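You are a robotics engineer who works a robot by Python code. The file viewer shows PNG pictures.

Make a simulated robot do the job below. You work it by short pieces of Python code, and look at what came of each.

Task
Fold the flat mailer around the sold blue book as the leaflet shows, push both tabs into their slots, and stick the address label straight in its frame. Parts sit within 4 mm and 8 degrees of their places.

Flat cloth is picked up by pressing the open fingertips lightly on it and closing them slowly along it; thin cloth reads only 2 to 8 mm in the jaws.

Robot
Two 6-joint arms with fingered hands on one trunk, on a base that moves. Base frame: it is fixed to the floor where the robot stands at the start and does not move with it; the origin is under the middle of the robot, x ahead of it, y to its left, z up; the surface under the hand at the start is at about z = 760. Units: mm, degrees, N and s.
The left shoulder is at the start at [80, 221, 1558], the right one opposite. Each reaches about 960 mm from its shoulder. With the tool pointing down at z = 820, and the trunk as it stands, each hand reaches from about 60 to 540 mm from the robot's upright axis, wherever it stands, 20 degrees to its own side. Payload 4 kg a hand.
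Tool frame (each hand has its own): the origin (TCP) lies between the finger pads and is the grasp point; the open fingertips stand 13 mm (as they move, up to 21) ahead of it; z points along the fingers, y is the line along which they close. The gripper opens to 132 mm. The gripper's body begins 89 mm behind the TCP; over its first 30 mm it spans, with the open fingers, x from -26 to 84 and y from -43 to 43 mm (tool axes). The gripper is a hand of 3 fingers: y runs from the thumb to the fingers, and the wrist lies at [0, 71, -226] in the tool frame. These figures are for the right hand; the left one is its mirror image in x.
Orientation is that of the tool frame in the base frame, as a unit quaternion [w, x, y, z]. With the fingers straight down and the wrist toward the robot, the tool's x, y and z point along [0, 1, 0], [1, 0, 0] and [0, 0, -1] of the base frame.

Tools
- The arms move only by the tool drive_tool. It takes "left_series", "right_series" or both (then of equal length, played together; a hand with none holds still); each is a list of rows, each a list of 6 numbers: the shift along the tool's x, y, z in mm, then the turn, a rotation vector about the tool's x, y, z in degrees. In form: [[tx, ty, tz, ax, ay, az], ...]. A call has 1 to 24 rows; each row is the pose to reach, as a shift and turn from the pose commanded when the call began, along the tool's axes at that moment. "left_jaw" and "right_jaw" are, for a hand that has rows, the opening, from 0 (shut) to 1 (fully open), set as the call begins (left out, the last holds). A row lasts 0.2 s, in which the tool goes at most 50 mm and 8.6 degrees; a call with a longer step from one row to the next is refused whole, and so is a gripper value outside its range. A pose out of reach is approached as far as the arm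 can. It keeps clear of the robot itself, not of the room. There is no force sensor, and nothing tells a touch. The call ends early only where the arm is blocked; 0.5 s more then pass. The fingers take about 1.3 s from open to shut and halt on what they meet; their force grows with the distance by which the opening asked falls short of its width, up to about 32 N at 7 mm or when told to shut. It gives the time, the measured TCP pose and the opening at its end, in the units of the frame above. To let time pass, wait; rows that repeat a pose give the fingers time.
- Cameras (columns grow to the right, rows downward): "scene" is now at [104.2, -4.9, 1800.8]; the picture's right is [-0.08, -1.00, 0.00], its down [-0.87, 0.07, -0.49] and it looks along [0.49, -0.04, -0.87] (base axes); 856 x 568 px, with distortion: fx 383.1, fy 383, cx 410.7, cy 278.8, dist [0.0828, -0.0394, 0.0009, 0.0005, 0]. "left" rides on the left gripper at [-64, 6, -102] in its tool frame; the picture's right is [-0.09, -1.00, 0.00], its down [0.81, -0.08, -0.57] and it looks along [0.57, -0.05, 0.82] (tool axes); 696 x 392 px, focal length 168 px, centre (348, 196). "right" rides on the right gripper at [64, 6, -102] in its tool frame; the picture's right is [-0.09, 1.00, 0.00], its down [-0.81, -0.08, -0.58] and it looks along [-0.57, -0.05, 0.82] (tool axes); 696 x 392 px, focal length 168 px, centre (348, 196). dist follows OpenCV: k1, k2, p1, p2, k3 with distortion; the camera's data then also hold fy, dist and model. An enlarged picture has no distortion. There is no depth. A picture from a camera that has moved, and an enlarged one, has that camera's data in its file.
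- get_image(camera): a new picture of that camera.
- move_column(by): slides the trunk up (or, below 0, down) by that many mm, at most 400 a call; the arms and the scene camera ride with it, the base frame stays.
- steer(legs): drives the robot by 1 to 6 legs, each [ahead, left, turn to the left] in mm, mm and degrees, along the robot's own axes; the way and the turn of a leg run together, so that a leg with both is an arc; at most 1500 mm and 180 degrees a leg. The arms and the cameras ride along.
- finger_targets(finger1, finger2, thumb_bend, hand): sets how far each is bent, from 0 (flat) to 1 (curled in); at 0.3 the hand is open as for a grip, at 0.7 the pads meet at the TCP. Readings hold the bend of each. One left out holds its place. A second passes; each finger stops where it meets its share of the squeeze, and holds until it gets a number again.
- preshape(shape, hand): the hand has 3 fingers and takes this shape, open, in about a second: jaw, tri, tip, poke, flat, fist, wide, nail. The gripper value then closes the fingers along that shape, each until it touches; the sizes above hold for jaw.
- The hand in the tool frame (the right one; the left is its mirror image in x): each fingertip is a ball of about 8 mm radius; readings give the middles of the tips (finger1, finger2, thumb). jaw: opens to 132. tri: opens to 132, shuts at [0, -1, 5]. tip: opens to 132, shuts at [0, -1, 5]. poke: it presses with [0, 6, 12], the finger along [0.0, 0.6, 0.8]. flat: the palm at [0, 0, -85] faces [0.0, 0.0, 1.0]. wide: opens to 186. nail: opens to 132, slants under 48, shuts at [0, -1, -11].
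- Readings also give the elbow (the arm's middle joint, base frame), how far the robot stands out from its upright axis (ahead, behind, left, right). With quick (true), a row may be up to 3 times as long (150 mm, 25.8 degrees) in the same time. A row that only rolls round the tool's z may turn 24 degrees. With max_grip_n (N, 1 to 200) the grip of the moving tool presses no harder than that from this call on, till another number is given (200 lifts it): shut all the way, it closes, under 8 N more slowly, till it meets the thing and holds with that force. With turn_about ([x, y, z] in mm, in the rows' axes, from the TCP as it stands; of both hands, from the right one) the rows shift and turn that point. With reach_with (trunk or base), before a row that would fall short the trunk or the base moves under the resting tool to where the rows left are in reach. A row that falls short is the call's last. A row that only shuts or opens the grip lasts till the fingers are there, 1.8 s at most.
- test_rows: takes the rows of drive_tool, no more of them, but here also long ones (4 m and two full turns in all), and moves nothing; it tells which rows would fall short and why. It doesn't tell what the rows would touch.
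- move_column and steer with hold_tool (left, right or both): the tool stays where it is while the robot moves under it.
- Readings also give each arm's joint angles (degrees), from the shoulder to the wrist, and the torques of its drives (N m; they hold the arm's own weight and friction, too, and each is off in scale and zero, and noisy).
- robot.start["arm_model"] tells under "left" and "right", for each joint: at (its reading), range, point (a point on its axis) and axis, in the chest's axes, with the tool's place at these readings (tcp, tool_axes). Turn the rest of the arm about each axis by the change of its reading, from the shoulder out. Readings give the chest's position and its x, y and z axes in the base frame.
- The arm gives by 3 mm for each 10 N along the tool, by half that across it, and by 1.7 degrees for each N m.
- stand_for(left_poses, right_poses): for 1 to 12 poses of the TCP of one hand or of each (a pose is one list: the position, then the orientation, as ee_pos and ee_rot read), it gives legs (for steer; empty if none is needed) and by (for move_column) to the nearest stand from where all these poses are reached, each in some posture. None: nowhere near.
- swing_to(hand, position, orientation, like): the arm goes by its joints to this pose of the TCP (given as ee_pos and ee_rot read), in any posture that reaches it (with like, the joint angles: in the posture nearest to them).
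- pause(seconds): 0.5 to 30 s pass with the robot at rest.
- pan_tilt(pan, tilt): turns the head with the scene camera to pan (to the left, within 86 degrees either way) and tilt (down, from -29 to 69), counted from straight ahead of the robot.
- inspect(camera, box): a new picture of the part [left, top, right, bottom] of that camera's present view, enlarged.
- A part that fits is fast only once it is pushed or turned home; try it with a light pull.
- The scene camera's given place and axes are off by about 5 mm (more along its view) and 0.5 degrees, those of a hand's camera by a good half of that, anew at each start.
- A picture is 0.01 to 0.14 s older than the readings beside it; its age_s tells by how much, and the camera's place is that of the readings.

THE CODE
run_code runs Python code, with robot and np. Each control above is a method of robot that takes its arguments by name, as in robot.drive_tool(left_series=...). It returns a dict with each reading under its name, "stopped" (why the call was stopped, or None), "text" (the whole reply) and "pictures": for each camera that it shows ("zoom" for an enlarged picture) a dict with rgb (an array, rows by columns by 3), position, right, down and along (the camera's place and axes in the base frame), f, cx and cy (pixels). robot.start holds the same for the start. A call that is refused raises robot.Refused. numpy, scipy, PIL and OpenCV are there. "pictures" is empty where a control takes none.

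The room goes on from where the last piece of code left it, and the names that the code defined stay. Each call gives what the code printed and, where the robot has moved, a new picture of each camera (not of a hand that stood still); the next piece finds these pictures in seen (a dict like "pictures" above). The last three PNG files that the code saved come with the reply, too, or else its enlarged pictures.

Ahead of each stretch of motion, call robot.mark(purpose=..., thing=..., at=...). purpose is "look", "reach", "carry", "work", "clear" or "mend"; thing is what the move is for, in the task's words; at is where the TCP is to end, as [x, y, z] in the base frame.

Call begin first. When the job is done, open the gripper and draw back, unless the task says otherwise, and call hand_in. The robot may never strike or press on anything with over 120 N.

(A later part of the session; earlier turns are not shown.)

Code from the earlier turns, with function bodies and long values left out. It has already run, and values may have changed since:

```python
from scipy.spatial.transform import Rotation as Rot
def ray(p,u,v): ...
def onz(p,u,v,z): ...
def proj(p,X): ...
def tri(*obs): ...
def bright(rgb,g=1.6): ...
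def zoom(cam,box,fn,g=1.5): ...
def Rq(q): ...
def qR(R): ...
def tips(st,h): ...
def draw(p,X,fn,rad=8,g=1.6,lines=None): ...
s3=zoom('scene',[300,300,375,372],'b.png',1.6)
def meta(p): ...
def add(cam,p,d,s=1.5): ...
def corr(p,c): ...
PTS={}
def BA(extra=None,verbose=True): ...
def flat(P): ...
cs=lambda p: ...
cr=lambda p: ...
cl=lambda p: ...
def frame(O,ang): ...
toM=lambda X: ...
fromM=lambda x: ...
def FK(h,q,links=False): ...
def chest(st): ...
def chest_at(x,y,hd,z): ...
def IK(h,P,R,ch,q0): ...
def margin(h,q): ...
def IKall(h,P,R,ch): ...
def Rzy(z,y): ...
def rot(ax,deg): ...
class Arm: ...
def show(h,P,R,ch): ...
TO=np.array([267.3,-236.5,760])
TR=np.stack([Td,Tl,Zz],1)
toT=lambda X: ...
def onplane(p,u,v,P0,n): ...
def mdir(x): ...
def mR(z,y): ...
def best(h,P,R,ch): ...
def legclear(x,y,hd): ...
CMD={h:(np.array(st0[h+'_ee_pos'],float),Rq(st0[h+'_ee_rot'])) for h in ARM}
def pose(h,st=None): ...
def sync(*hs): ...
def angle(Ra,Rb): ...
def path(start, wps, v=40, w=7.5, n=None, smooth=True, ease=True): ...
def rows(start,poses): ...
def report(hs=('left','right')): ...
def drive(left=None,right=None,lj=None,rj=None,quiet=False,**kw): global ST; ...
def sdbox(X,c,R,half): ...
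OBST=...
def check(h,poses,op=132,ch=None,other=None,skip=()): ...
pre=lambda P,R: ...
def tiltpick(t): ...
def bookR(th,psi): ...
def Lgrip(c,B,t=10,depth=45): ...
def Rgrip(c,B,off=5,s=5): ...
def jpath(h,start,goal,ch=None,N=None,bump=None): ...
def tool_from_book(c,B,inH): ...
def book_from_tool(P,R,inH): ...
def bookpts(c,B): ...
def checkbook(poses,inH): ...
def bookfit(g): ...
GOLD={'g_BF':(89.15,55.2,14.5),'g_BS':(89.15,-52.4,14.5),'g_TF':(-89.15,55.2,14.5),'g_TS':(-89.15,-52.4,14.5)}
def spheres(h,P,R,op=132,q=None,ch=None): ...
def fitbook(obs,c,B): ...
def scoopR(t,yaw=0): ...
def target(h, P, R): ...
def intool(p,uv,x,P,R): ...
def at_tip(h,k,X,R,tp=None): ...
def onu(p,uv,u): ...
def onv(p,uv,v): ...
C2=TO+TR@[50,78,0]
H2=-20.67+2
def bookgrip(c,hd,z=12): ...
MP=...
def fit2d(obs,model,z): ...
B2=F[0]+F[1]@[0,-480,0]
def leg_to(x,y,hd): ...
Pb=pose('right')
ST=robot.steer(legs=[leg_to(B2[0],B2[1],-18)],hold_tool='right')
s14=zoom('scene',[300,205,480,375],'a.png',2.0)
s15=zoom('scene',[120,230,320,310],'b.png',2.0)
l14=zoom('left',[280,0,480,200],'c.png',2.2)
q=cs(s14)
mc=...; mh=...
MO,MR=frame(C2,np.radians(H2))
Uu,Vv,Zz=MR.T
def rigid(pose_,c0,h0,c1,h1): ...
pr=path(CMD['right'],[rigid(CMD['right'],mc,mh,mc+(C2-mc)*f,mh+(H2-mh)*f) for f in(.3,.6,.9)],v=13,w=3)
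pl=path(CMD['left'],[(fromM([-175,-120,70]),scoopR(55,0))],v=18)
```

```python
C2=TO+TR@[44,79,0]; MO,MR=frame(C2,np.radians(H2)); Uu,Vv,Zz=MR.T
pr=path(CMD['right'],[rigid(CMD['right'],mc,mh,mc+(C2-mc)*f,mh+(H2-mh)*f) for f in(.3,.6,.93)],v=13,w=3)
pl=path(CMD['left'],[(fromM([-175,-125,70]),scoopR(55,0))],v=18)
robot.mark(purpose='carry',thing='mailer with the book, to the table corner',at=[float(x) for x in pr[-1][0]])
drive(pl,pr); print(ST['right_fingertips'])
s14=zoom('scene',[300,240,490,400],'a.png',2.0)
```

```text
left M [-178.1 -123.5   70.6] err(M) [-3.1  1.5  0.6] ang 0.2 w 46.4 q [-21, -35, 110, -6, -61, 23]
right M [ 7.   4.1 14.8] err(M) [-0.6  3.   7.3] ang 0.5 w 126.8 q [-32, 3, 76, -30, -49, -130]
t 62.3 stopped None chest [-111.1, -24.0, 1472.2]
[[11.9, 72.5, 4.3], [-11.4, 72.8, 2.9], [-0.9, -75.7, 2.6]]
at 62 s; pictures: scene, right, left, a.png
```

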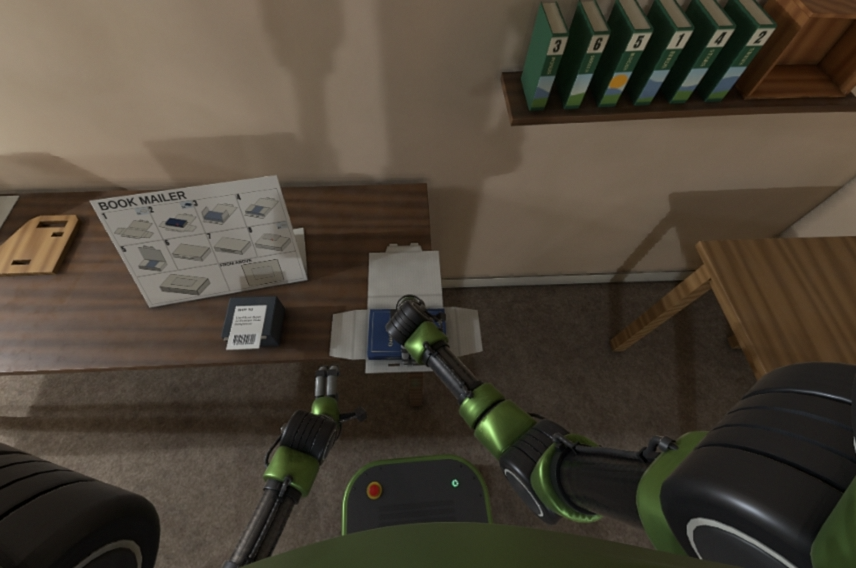

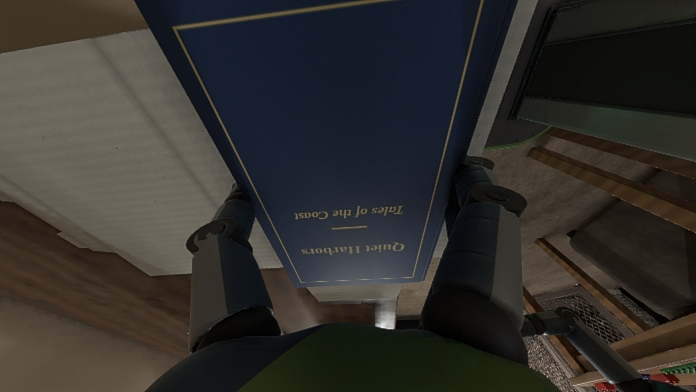

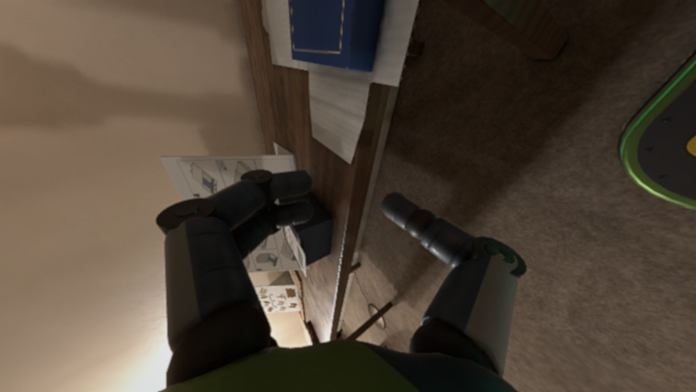

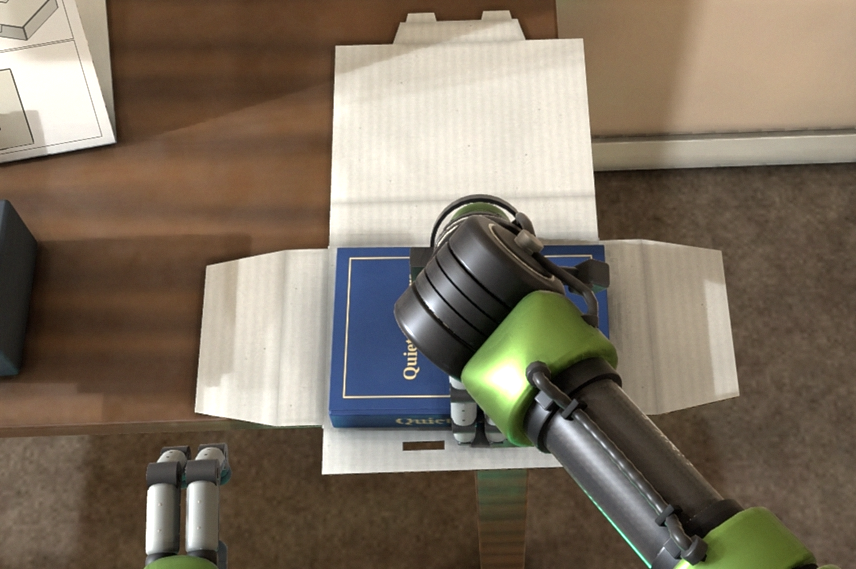

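```python
q=cs(s14)
mc,mh=fit2d([(q,'lidL',(335,45)),(q,'lidR',(583,39)),(q,'Lf_b',(207,265)),(q,'Lf_f',(195,412)),(q,'Rf_b',(721,250)),(q,'Rf_f',(739,396)),(q,'FwL',(322,474)),(q,'FL',(323,427))],MP,764.7)
kc,kh=fit2d([(q,'g_TF',(350,258)),(q,'g_TS',(344,397))],GOLD,793.5)
print(toM(mc),mh,toT(mc),(kc-mc)@frame(mc,np.radians(mh))[1],kh-mh)
print('edge',[toM(onz(q,*uv,760)) for uv in[(0,428),(130,424),(225,421),(556,30)]])
l14=zoom('left',[290,20,440,200],'a.png',2.8)
```

```text
res [-0.4  0.2 -0.1 -1.1 -0.   0.8 -0.1  0.3  0.2  0.6 -0.1  0.   0.1 -0.
  0.4 -0.9]
res [ 0. -0.  0.  0.]
[-4.  13.4  0. ] -20.64340047358698 [57.2 83.5  0. ] [ 3.8 -9.1  0. ] -1.018321876807832
edge [array([-344.5,  -38.6,    0. ]), array([-250.5,  -41.8,    0. ]), array([-181.8,  -44. ,    0. ]), array([ 87.1, 280.3,   0. ])]
at 62 s; pictures: a.png
```

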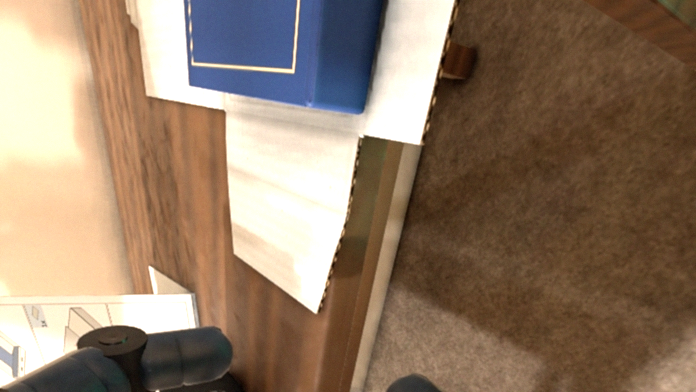

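```python
tgt=C2+mdir([0,-1.5,0])
pr=path(CMD['right'],[rigid(CMD['right'],mc,mh,tgt,H2+.4)],v=6,w=1.5)
drive(right=pr)
P,R=CMD['right']
robot.mark(purpose='mend',thing='blue book: back to the middle of its frame',at=[float(x) for x in P+mdir([-3.8,9,6])])
drive(right=[(P+[0,0,z],R) for z in(4,8,12,15)]); print(ST['right_fingertips'])
s14=zoom('scene',[300,240,490,400],'a.png',2.0)
l14=zoom('left',[290,0,470,200],'b.png',2.8)
```

```text
right M [ 10.4 -10.8  14.9] err(M) [-1.8  2.5  7.4] ang 0.8 w 126.8 q [-32, 0, 80, -28, -48, -132]
t 63.5 stopped None chest [-111.2, -24.2, 1472.1]
right M [ 11.9 -12.9  27.3] err(M) [-0.3  0.3  4.8] ang 0.6 w 126.8 q [-33, -1, 83, -27, -50, -134]
t 65.3 stopped None chest [-111.0, -24.3, 1472.1]
[[11.9, 72.5, 4.3], [-11.4, 72.8, 2.9], [0.0, -75.1, 3.4]]
at 65 s; pictures: scene, right, a.png, b.png
```

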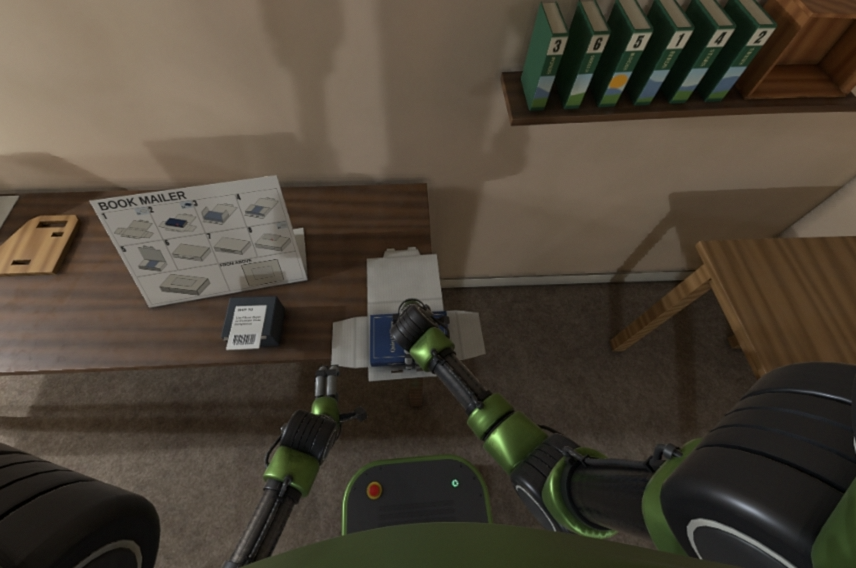

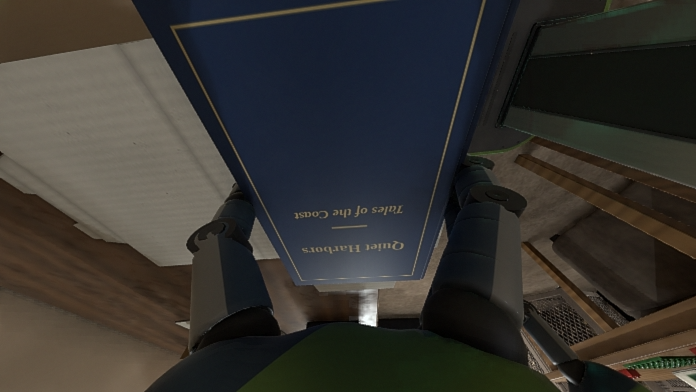

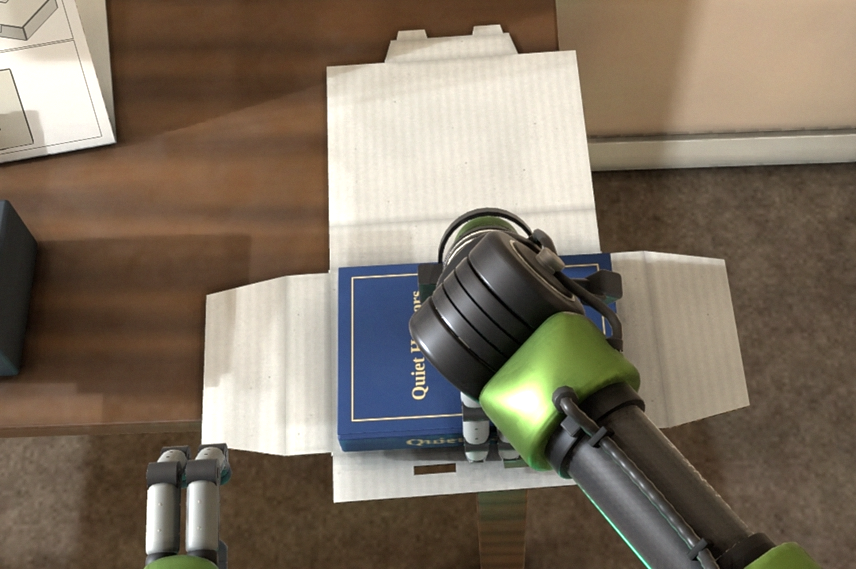

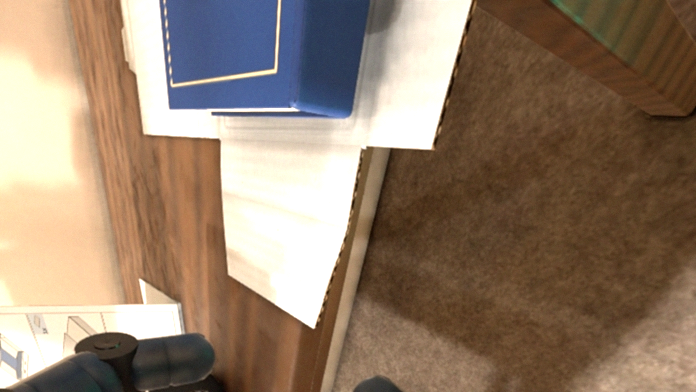

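```python
q=cs(s14); ql=cl(l14)
mc,mh=fit2d([(q,'lidL',(327,67)),(q,'lidR',(575,50)),(q,'Lf_b',(207,295)),(q,'Rf_b',(723,259)),(q,'Rf_f',(749,406)),(q,'FwL',(333,502)),(q,'FL',(332,455))],MP,764.7)
print(toM(mc),mh,toT(mc))
m2,h2=fit2d([(ql,'lidL',(143,134)),(ql,'Lf_b',(227,273)),(ql,'Lf_f',(311,327)),(ql,'FwL',(432,149)),(ql,'FL',(364,148)),(ql,'BL',(221,139))],MP,764.7); print(toM(m2),h2)
for n,a,b in[('lidL',(327,67),(143,134)),('Lf_b',(207,295),(227,273)),('FwL',(333,502),(432,149)),('FL',(332,455),(364,148))]: print(n,toM(tri((q,*a),(ql,*b))[0]))
MO,MR=frame(mc,np.radians(mh)); Uu,Vv,Zz=MR.T
r12=zoom('right',[130,0,560,300],'c.png',2.5)
c,Bk=fromM([4,-9,27]),MR
bc5,B5=fitbook([(ql,'g_TF',(172,85)),(ql,'g_TS',(276,71)),(q,'g_TF',(352,278)),(q,'g_TS',(353,419))]+[(cr(seen['right']),'g_BF',(173,28)),(cr(seen['right']),'g_TF',(303,281)),(cr(seen['right']),'g_TS',(415,275))],c,Bk)
print('book',toM(bc5),np.degrees(Rot.from_matrix(MR.T@B5).as_rotvec()))
print('edge',[toM(onz(q,*uv,760)) for uv in[(0,428),(130,424),(556,30)]])
```

```text
res [ 0.6 -0.7 -0.2  0.   0.2  0.6 -0.5  0.7 -0.1 -0.1 -0.2  0.5  0.2 -1. ]
[-0.4 -2.8  0. ] -18.160695451693016 [41.2 79.3  0. ]
res [-1.1  1.2  0.1  2.1  0.2  2.1  0.7 -0.9  0.2 -1.9 -0.2 -2.6]
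[-0.8 -2.5  0. ] -18.417095682892196
lidL [-106.3  253.     5.5]
Lf_b [-196.9   53.5    6.3]
FwL [-103.4 -108.7    3.3]
FL [-104.2  -75.3    4.2]
res [-0.2  0.3 -0.3 -1.  -0.5  0.5 -0.5  2.   0.  -0.1 -1.5 -0.3 -1.6  0.7]
book [  4.4 -11.8  31.6] [-0.3  0.4 -0.9]
edge [array([-344.2,  -32.6,    0. ]), array([-250.2,  -36.6,    0. ]), array([ 90.3, 282.3,   0. ])]
at 65 s; pictures: c.png
```

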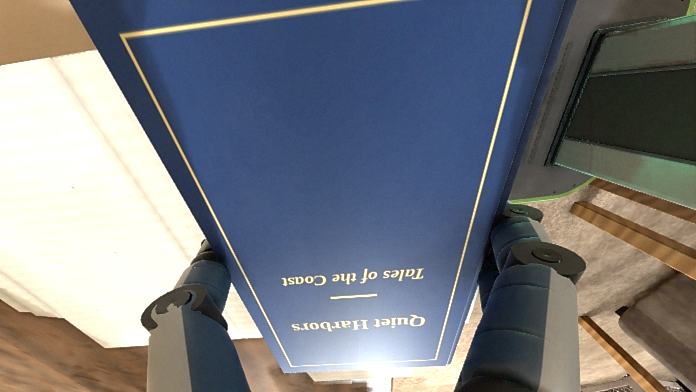

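```python
add('scene',s14,dict(m2_lidL=(327,67),m2_Lfb=(207,295),m2_FwL=(333,502),m2_FL=(332,455),m2_TF=(352,278),m2_TS=(353,419)),1.0)
add('left',l14,dict(m2_lidL=(143,134),m2_Lfb=(227,273),m2_FwL=(432,149),m2_FL=(364,148),m2_TF=(172,85),m2_TS=(276,71)),1.0)
add('right',r12,dict(m2_TF=(291,365),m2_TS=(436,360)),1.0)
add('scene',s15,dict(lb_TL=(488,444)),1.5)
_=BA(flat)
for n in PTS:
    if n.startswith('m2'): print(n,toM(PTS[n]))
q=cs(s14); ql=cl(l14)
mc,mh=fit2d([(q,'lidL',(327,67)),(q,'lidR',(575,50)),(q,'Lf_b',(207,295)),(q,'Rf_b',(723,259)),(q,'Rf_f',(749,406)),(q,'FwL',(333,502)),(q,'FL',(332,455))],MP,764.7)
MO,MR=frame(mc,np.radians(mh)); Uu,Vv,Zz=MR.T
bc5,B5=fitbook([(ql,'g_TF',(172,85)),(ql,'g_TS',(276,71)),(q,'g_TF',(352,278)),(q,'g_TS',(353,419)),(cr(r12),'g_BF',(122,36)),(cr(r12),'g_TF',(291,365)),(cr(r12),'g_TS',(436,360))],bc5,B5)
print('book',toM(bc5),np.degrees(Rot.from_matrix(MR.T@B5).as_rotvec()))
P,R=pose('right'); inR=(R.T@(bc5-P),R.T@B5)
t1=target('right',*tool_from_book(fromM([0,0,19+8]),MR,inR)); t2=(t1[0]-[0,0,11],t1[1])
drive(right=path(CMD['right'],[t1+(6,),t2+(3.5,)],ease=False))
print(toM(book_from_tool(*pose('right'),inR)[0]))
s14=zoom('scene',[300,240,490,400],'a.png',2.0)
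l14=zoom('left',[290,0,470,200],'b.png',2.8)
```

```text
{'scene': [0.58, -0.71, 0.25, -3.05, -2.67, -2.33], 'left': [0.16, -0.03, -0.04, -0.06, -2.26, -1.6], 'right': [0.02, -0.09, -0.52, 1.33, 2.64, -0.24]} cost 30.951568923979014
bad [('scene', 'fr_BL', array([-1.3,  0.3])), ('left', 'bkbFR', array([-0.9, -1. ])), ('right', 'Lf_b', array([-1. ,  0.7])), ('left', 'fr_BL', array([-1.4, -0.7])), ('scene', 'm2_TS', array([-0.7,  1.1])), ('scene', 'known', array([1.2, 0.7])), ('left', 'known', array([0.9, 0.9])), ('left', 'known', array([1.3, 0.3]))]
m2_FL [-104.5  -71.8    4.5]
m2_FwL [-103.7 -105.3    3.7]
m2_Lfb [-196.    57.8    6.4]
m2_TF [-83.3  45.1  45.6]
m2_TS [-85.8 -61.7  46.1]
m2_lidL [-103.6  256.8    5.1]
res [ 0.6 -0.6 -0.2  0.   0.1  0.6 -0.4  0.6 -0.1 -0.1 -0.2  0.5  0.2 -1.1]
res [ 0.3  0.3 -0.4 -0.6 -0.2 -0.  -0.5  1.   0.  -0.1 -0.8  0.  -0.5 -0. ]
book [  4.6 -11.   31.2] [-0.7  0.  -1. ]
right M [ 4.9  1.5 15.1] err(M) [-3.1  0.8  7.8] ang 0.9 w 126.8 q [-32, 2, 78, -28, -47, -134]
t 66.9 stopped None chest [-111.3, -23.2, 1473.4]
[-2.8  0.5 19. ]
at 67 s; pictures: scene, right, a.png, b.png
```

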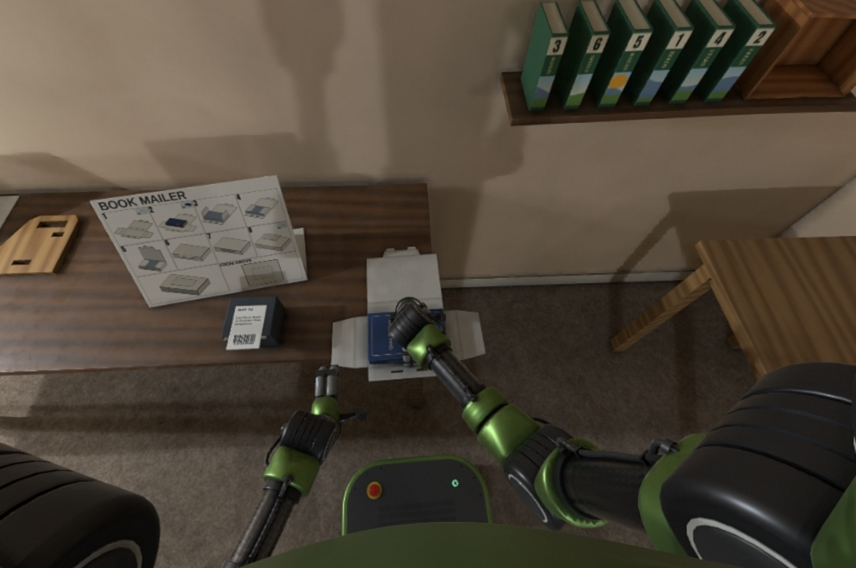

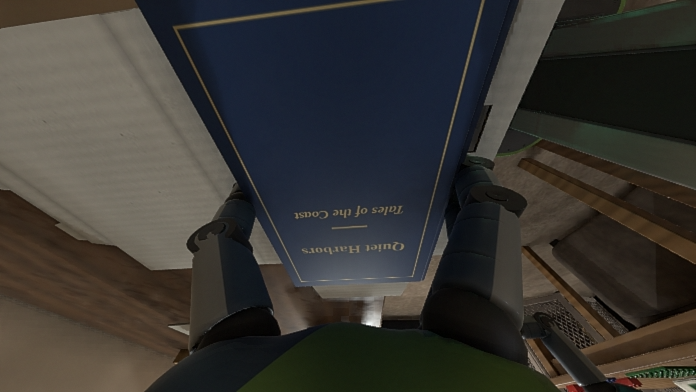

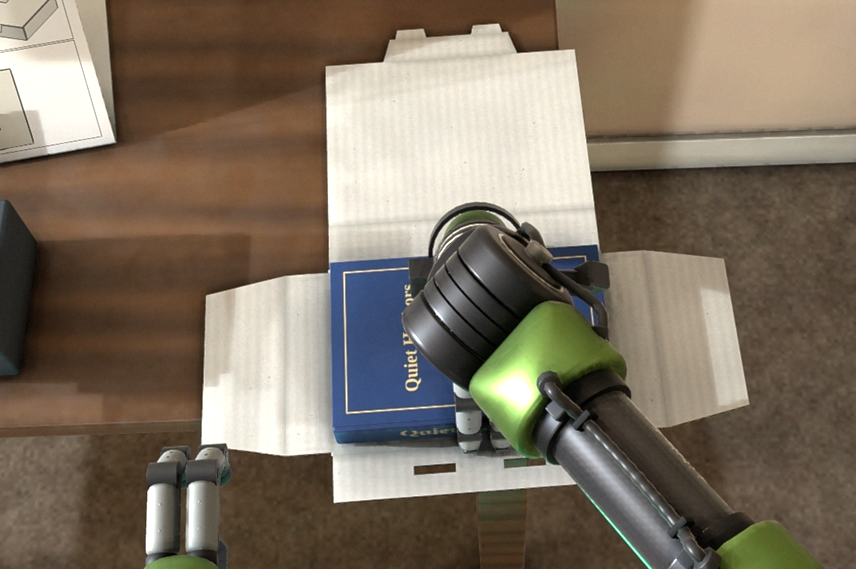

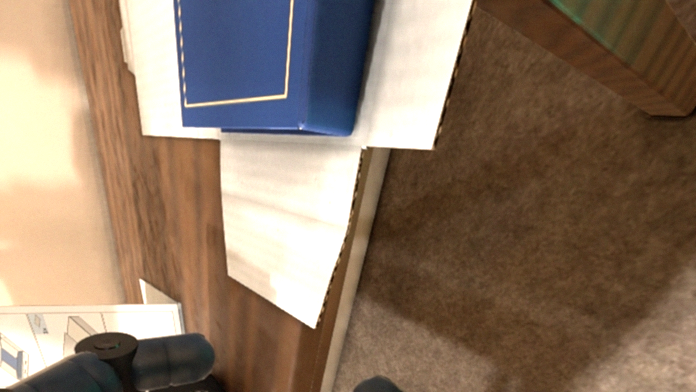

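```python
q=cs(s14); ql=cl(l14)
mc,mh=fit2d([(q,'lidL',(326,66)),(q,'lidR',(574,49)),(q,'Lf_b',(206,295)),(q,'Rf_b',(722,258)),(q,'Rf_f',(748,405)),(q,'FwL',(333,502)),(q,'FL',(332,455))],MP,764.7); print(toM(mc),mh)
print([toM(onz(q,*uv,793.5)) for uv in[(344,272),(347,412),(331,262),(597,245)]],[toM(onz(ql,*uv,793.5)) for uv in[(186,105),(285,96)]],toM(onz(ql,351,135,765)))
P,R=CMD['right']; d=mdir([1.4,0,0])
drive(right=[(P+[0,0,3],R),(P+[0,0,5],R),(P+d+[0,0,5],R),(P+d+[0,0,5],R),(P+d+[0,0,2],R),(P+d+[0,0,-1],R)])
print(toM(book_from_tool(*pose('right'),inR)[0]))
robot.mark(purpose='reach',thing='left side flap of the mailer',at=[float(a) for a in fromM([-170,-62,-8])])
ST=robot.preshape(shape='poke',hand='left'); print(ST['left_fingertips'],ST['left_bend'],ST['left_grip_width'])
s14=zoom('scene',[300,240,490,400],'a.png',2.0)
r16=zoom('right',[470,230,696,392],'b.png',2.5)
```

```text
res [ 0.6  0.2  0.1  0.5 -0.2  0.5 -0.5  0.6 -0.3 -0.4 -0.1  0.   0.4 -1.5]
[-0.3  0.4  0. ] -18.05197501738195
[array([-90.1,  56.3,  33.5]), array([-90.1, -51.2,  33.5]), array([-99.6,  65.2,  33.5]), array([98.7, 64. , 33.5])] [array([-89.8,  57.2,  33.5]), array([-90.4, -50.7,  33.5])] [-100.2  -63.1    5. ]
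right M [ 8.5  1.9 15. ] err(M) [-0.9  1.1  8.7] ang 1.2 w 126.8 q [-32, 2, 78, -27, -47, -135]
t 68.6 stopped None chest [-111.5, -23.4, 1473.4]
[ 0.8  0.8 18.9]
[[-12.0, 13.1, -21.3], [11.9, 11.9, -20.9], [0.0, 25.6, -12.1]] [0.75, 0.75, 0.73] 0.0
at 70 s; pictures: scene, left, a.png, b.png
```

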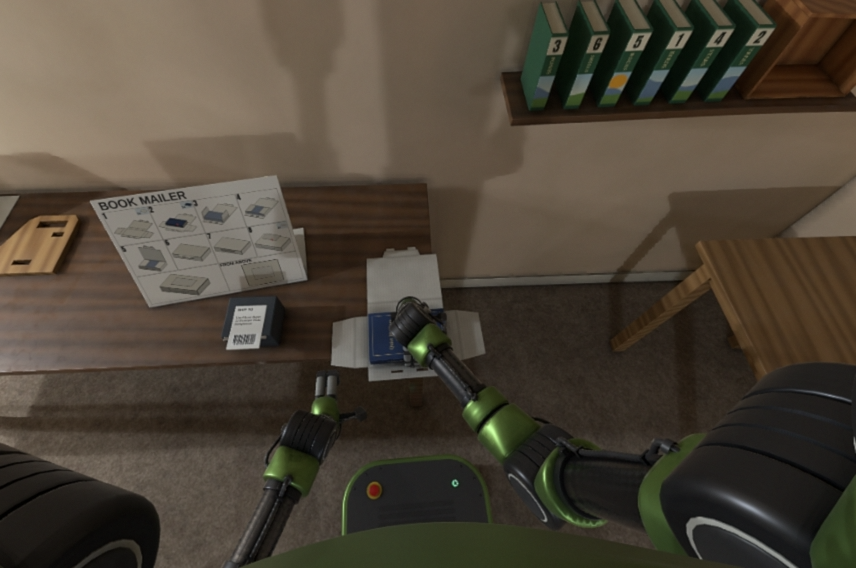

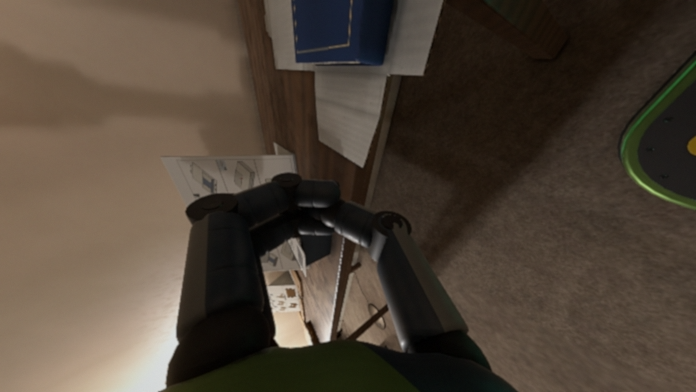

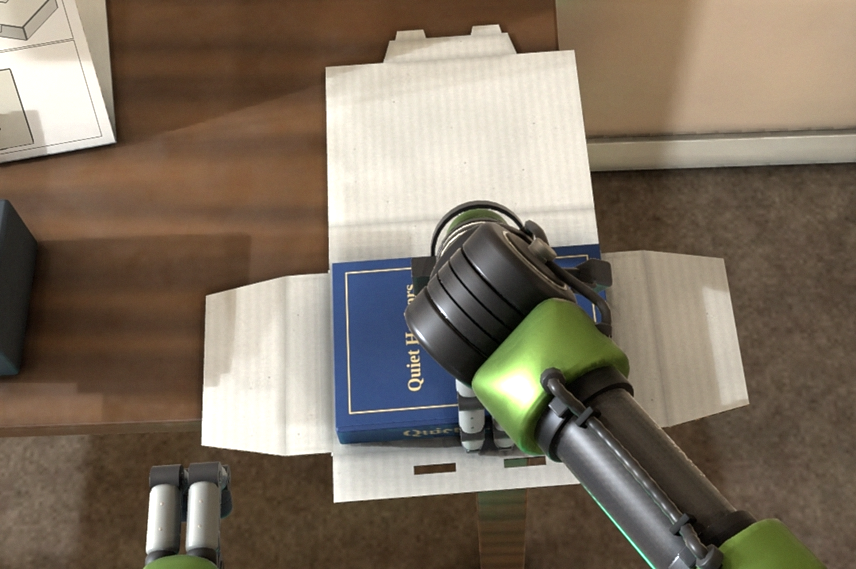

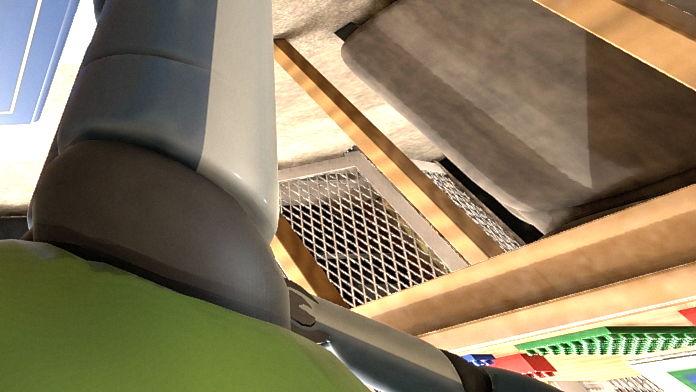

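```python
l15=zoom('left',[170,140,490,330],'a.png',4.0); draw(cl(l15),tips(ST,'left'),'a.png',g=4.5)
s16=zoom('scene',[295,355,375,425],'b.png',2.5)
print(ST['text'])
```

```text
time_s: 70.2
left_ee_pos: [276.4, 30.1, 830.3]
left_ee_rot: [0.375, 0.72, 0.518, 0.27]
left_grip_width: 0.0
left_shape: poke
left_bend: [0.75, 0.75, 0.73]
left_fingertips: [[-12.0, 13.1, -21.3], [11.9, 11.9, -20.9], [0.0, 25.6, -12.1]]
left_joint angles: [-21.0, -34.6, 0.0, 109.7, -5.9, -61.1, 22.5]
left_joint torques: [0.15, -1.54, 0.18, 8.53, -0.09, 0.55, 0.12]
left_elbow: [-109.7, 276.8, 1144.2]
right_ee_pos: [332.9, -185.4, 775.0]
right_ee_rot: [0.008, -0.586, 0.81, 0.005]
right_grip_width: 126.5
right_shape: wide
right_bend: [0.31, 0.31, 0.32]
right_fingertips: [[11.9, 72.5, 4.3], [-11.4, 72.8, 2.9], [0.0, -75.1, 3.4]]
right_joint angles: [-31.9, 1.8, 0.0, 77.8, -27.0, -47.2, -134.6]
right_joint torques: [-0.53, 10.16, -0.26, 7.0, -0.09, 0.82, 0.14]
right_elbow: [-56.3, -246.9, 1100.5]
trunk travel left (down, up): [-726.0, 114.0]
robot x, y, heading: [-114.2, -22.9, -18.0]
stands out: [560.0, 290.0, 353.0, 319.0]
chest position: [-111.5, -23.3, 1473.3]
chest axes: [[0.9519, -0.3065, -0.0006], [0.3065, 0.9519, -0.0003], [0.0006, 0.0001, 1.0]]
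head pan, tilt: [-4.5, 60.6]
at 70 s; pictures: a.png, b.png
```

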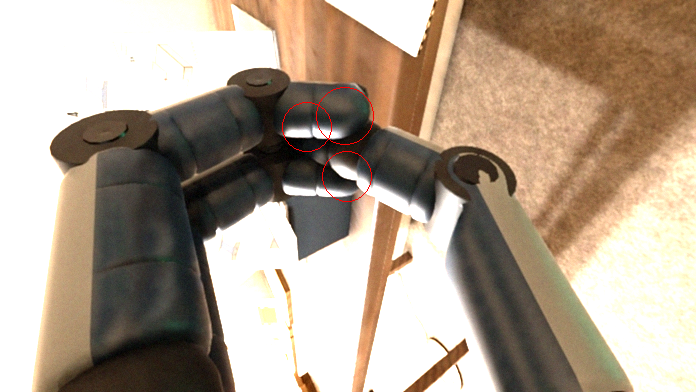

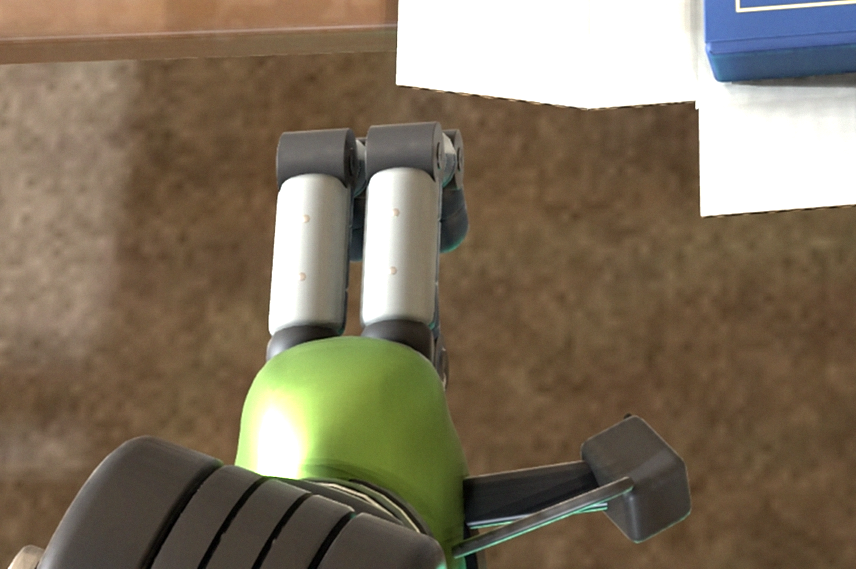

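```python
ST=robot.finger_targets(finger1=0.2,finger2=0.2,thumb_bend=0.62,hand='left'); print(ST['left_fingertips'],ST['left_bend'],ST['left_grip_width'],ST['time_s'])
l15=zoom('left',[100,110,520,350],'a.png',4.0); draw(cl(l15),tips(ST,'left'),'a.png',g=3.5)
```

```text
[[-12.6, 11.5, -15.4], [12.3, 12.7, -14.4], [-0.4, 17.2, -10.5]] [0.74, 0.74, 0.85] 0.0 71.7
at 72 s; pictures: scene, a.png
```

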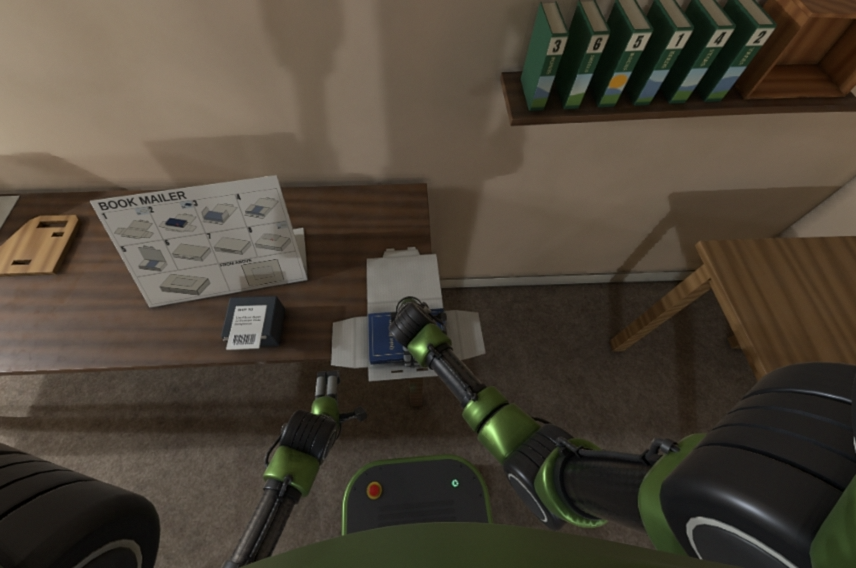

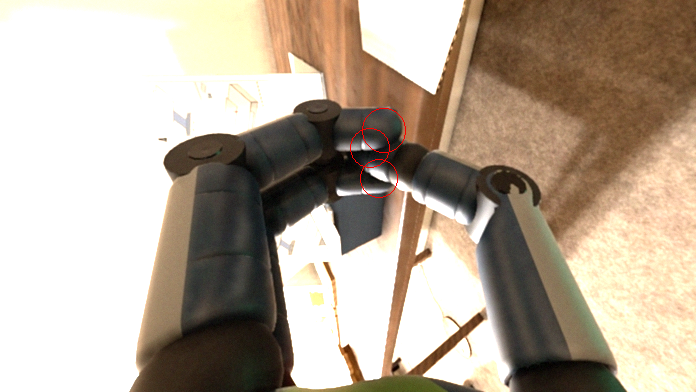

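```python
robot.mark(purpose='mend',thing='left hand: free the thumb from the fingers',at=[float(a) for a in pose('left')[0]])
ST=robot.finger_targets(finger1=0.8,finger2=0.8,thumb_bend=0.3,hand='left'); print(ST['left_fingertips'],ST['left_bend'],ST['left_grip_width'],ST['time_s'])
```

```text
[[-12.3, -10.1, -7.4], [12.2, -9.5, -7.9], [0.4, -0.6, -0.9]] [0.8, 0.8, 0.81] 0.8 73.1
at 73 s; pictures: scene
```

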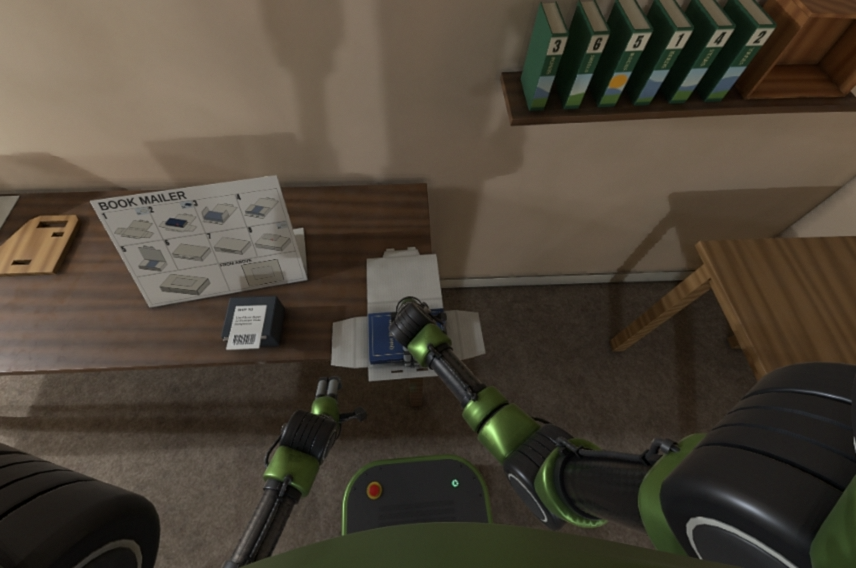

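```python
ST=robot.finger_targets(finger1=1.0,finger2=1.0,thumb_bend=0.6,hand='left'); print(ST['left_fingertips'],ST['left_bend'],ST['left_grip_width'],ST['time_s'])
l15=zoom('left',[150,110,520,350],'a.png',4.0); draw(cl(l15),tips(ST,'left'),'a.png',g=3.5)
```

```text
[[-11.8, -13.9, -11.0], [12.3, -13.5, -9.6], [-0.1, -5.3, -3.8]] [0.83, 0.83, 0.66] 1.3 74.0
at 74 s; pictures: scene, a.png
```

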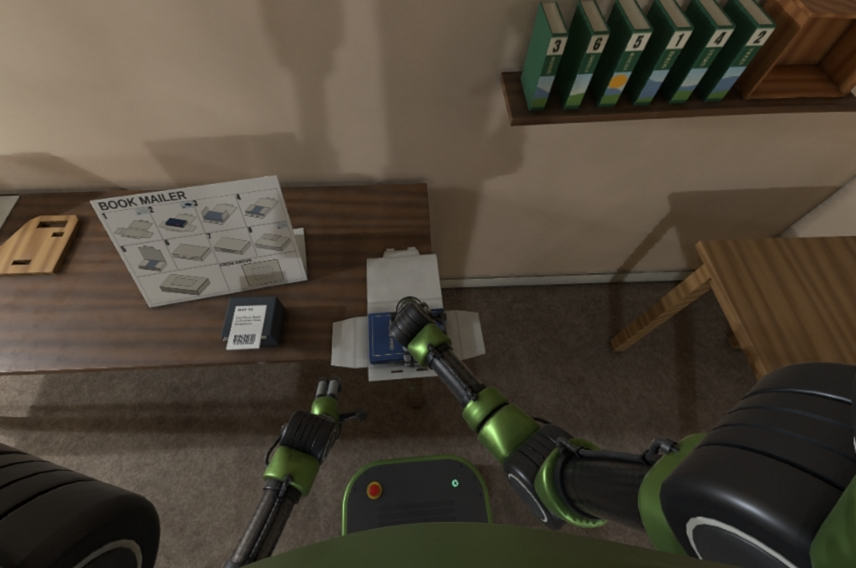

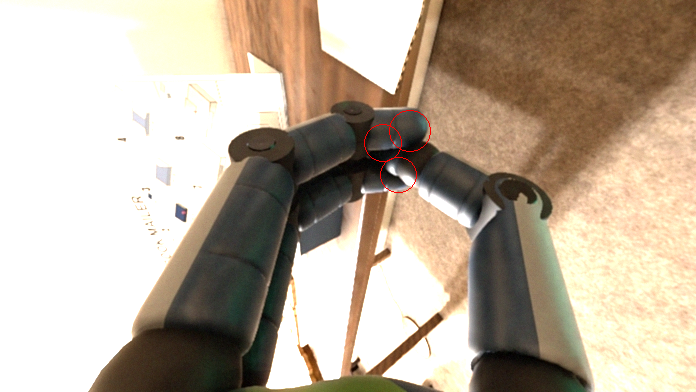

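```python
ST=robot.preshape(shape='jaw',hand='left'); print(ST['left_fingertips'],ST['left_bend'],ST['left_grip_width'],ST['time_s'],ST['stopped'])
l15=zoom('left',[150,110,520,350],'a.png',4.0); draw(cl(l15),tips(ST,'left'),'a.png',g=3.5)
```

```text
[[-11.6, 59.4, 9.4], [11.8, 65.4, 8.7], [-0.1, -67.3, 7.1]] [0.38, 0.35, 0.3] 131.1 74.9 None
at 75 s; pictures: scene, left, a.png
```

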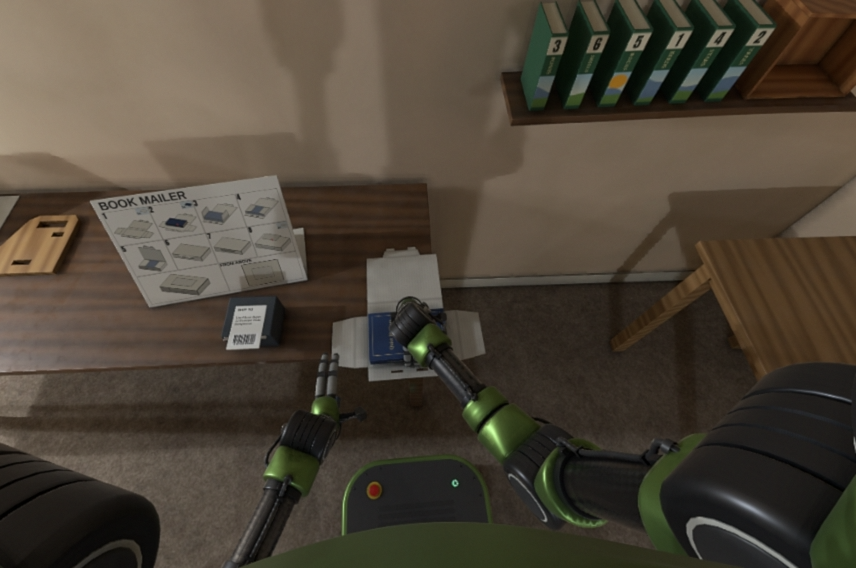

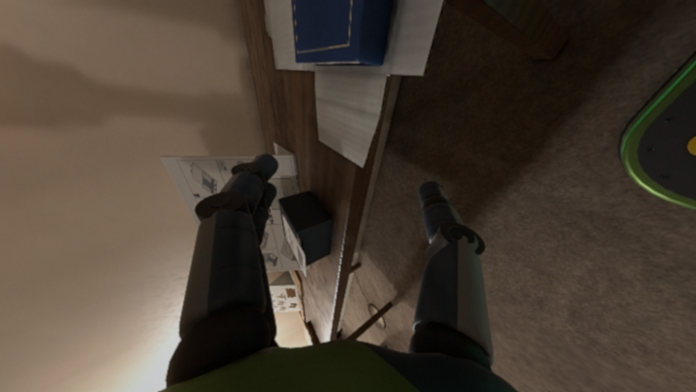

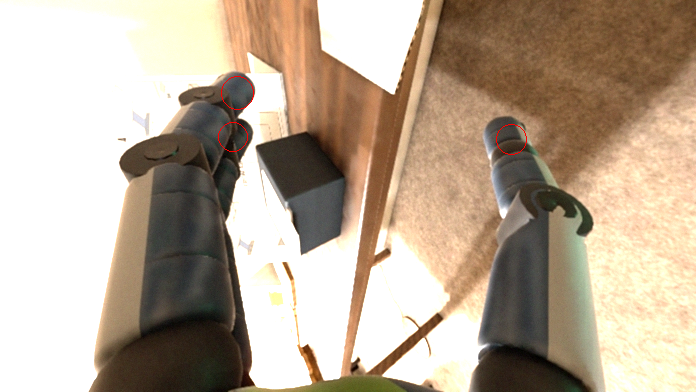

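```python
ST=robot.finger_targets(finger1=0.27,finger2=0.27,thumb_bend=0.62,hand='left'); print(ST['left_fingertips'],ST['left_bend'],ST['left_grip_width'],ST['time_s'])
l15=zoom('left',[150,110,520,350],'a.png',4.0); draw(cl(l15),tips(ST,'left'),'a.png',g=3.5)
l16=zoom('left',[330,40,450,200],'b.png',3.0)
```

```text
[[-12.1, 77.3, 4.1], [11.5, 77.0, 3.3], [0.1, -21.6, 4.5]] [0.27, 0.27, 0.63] 85.1 76.1
at 76 s; pictures: scene, left, a.png, b.png
```

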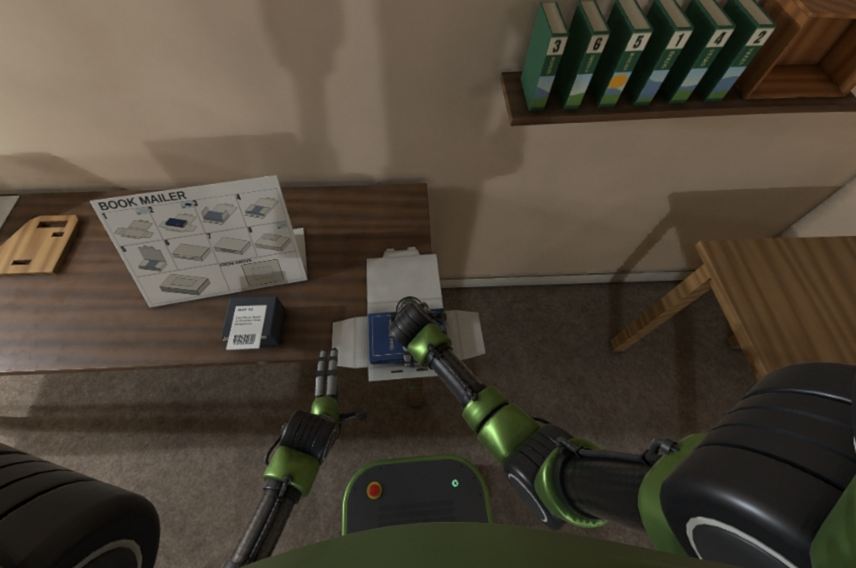

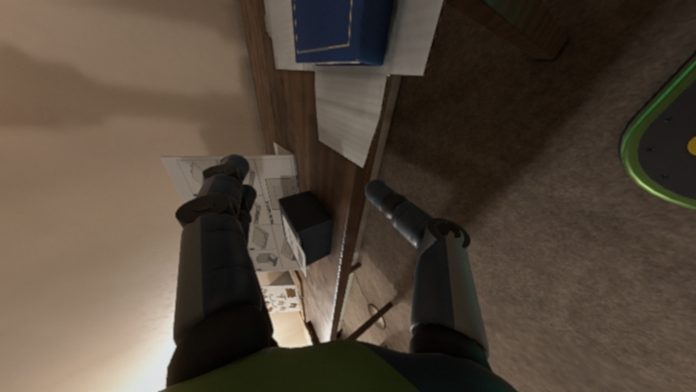

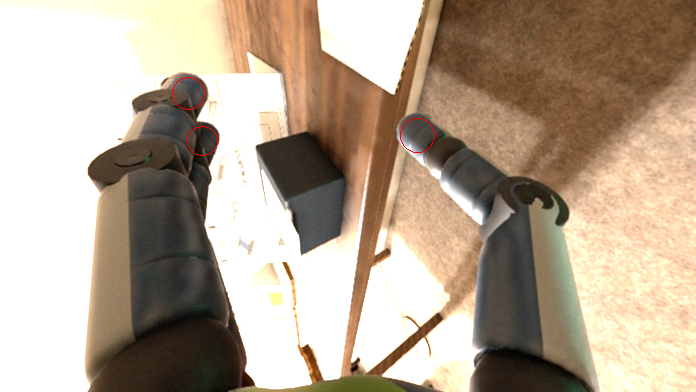

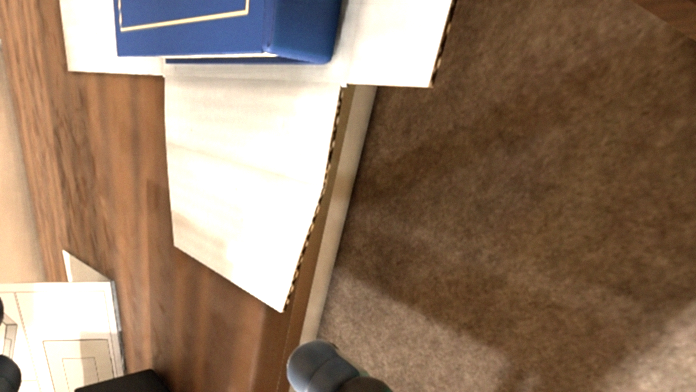

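```python
P,R=pose('left')
for uv in[(417,134),(443,153),(475,185),(515,222)]: print('thumb',intool(cl(l15),uv,0,P,R))
TH=np.array([0,-21.6,4.5])
_sp2=spheres
SHAPE={'left':'push','right':None}
def spheres(h,P,R,op=132,q=None,ch=None):
    X,r=_sp2(h,P,R,op,q,ch)
    if SHAPE[h]=='push':
        L=[(x,y,z) for x in(12,-12) for y,z in[(77,4),(74,-20),(68,-45),(52,-70),(35,-95)]]+[(0,-21.6,4.5),(0,-31,-16),(0,-44,-45),(0,-40,-70),(0,-35,-95)]
        X[:15]=P+np.array(L)@R.T
    return X,r
OBST['table']=(TO+TR@[293,802,-15],TR,np.array([299,800,15]))
def pushR(t,roll=0,yaw=0): return rot(Zz,yaw)@rot(Vv,roll)@scoopR(t)
def thumb(x,R,tp=None): return fromM(x)-R@(TH if tp is None else tp),R
def arcL(a,r,v):
    a=np.radians(a); return [-104.5-r*np.cos(a)-11.5*np.sin(a),v,3+r*np.sin(a)-11.5*np.cos(a)]
Rp=pushR(68,-15)
sync('left'); 
w=[thumb([-170,-100,2],Rp)+(25,),thumb([-168,-75,-12],Rp)+(15,),thumb([-168,-56,-12],Rp)+(10,)]
p=path(CMD['left'],w)
check('left',p,other=([pose('right')],128))
check('left',[thumb(arcL(a,62,-42),Rp) for a in(20,45,70,90)]+[thumb([-80,-35,46],pushR(62,-30))],other=([pose('right')],128))
robot.mark(purpose='reach',thing='left side flap of the mailer',at=[float(a) for a in w[-1][0]])
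drive(p); print(toM(tips(ST,'left')))
l16=zoom('left',[280,100,480,260],'b.png',3.0)
```

```text
thumb [ -0.  -21.5   5.9]
thumb [ -0.  -30.8  -7.4]
thumb [ -0.  -38.7 -26. ]
thumb [ -0.  -46.8 -42.2]
left 8 rows; margin (32, 0, [-18, -34, 106, -3, -54, 19]) jump 11 end [-6, -24, 84, 20, -32, -5] {'hand': (111, 7, (19, 7)), 'table': (7, 7, 10)}
left 5 rows; margin (40, 3, [-21, -26, 100, 4, -43, 22]) jump 26 end [-15, -22, 94, 30, -45, 4] {'table': (5, 0, 10), 'hand': (52, 4, (19, 18))}
left M [-171.6  -53.5    8.4] err(M) [ 2.  -1.4 -0.6] ang 0.2 w 85.4 q [-7, -24, 85, 20, -32, -4]
t 78.1 stopped None chest [-111.3, -23.5, 1473.3]
[[-178.3  -20.6   79.2]
 [-201.1  -21.5   73.1]
 [-166.   -58.3  -13.7]]
at 78 s; pictures: scene, left, b.png
```

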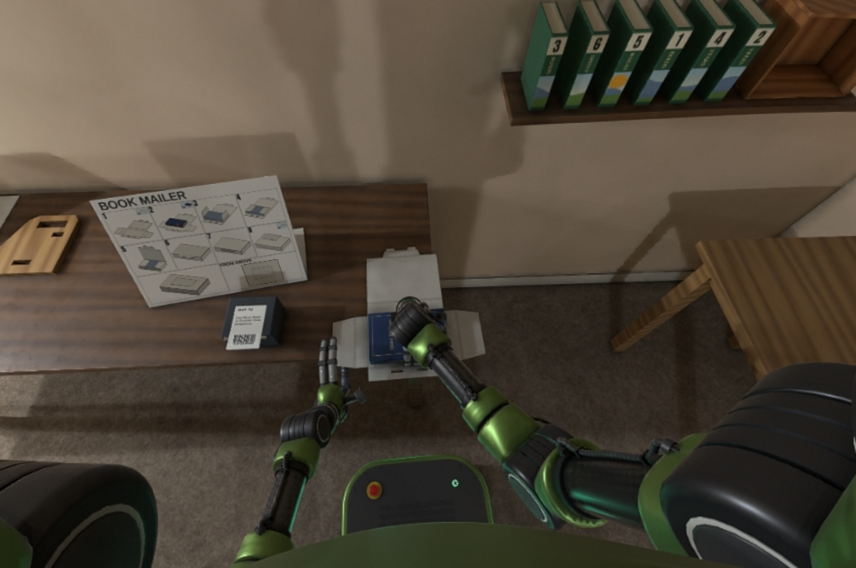

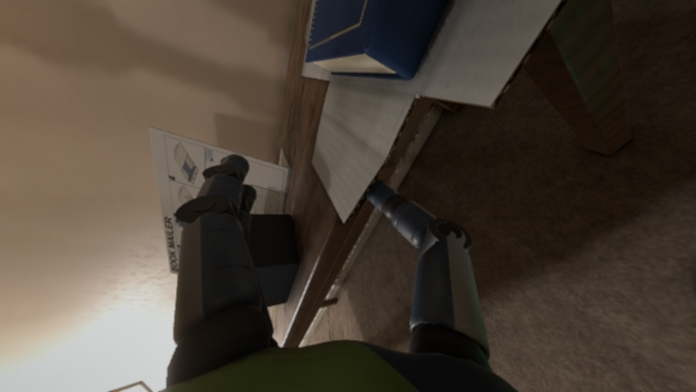

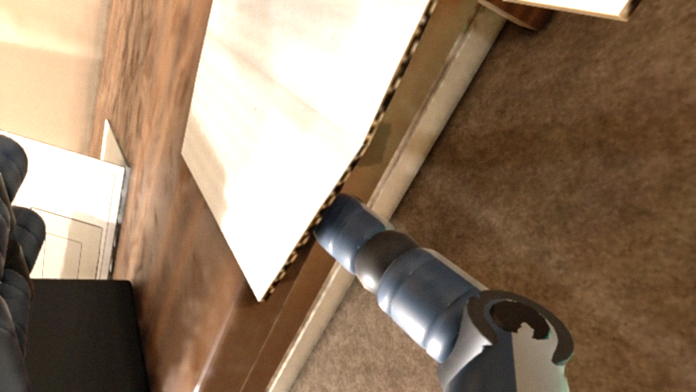

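```python
w=[thumb([-168,-54.5,-3],Rp)+(6,),thumb([-168,-54,14],Rp)+(7,),thumb(arcL(32,62,-46),Rp)+(9,),thumb(arcL(50,60,-42),Rp)+(10,)]
robot.mark(purpose='work',thing='left side flap of the mailer',at=[float(a) for a in thumb([-80,-35,46],Rp)[0]])
drive(path(CMD['left'],w)); print(ST['left_fingertips'],toM(tips(ST,'left')),ST['left_joint torques'])
l16=zoom('left',[220,60,500,260],'a.png',2.5)
s14=zoom('scene',[300,240,490,400],'b.png',2.0)
```

```text
left M [-156.1  -38.6   62.2] err(M) [ 1.4 -0.5 -0.3] ang 0.1 w 87.8 q [-11, -26, 97, 12, -40, 7]
t 80.5 stopped None chest [-111.2, -23.2, 1473.3]
[[-12.1, 77.3, 4.1], [11.5, 77.0, 3.3], [-0.5, -24.9, 5.2]] [[-162.7   -5.7  133. ]
 [-185.5   -6.5  126.9]
 [-149.2  -43.1   38.2]] [-0.32, 1.29, 0.49, 10.05, 0.14, 1.14, -0.09]
at 81 s; pictures: scene, left, a.png, b.png
```

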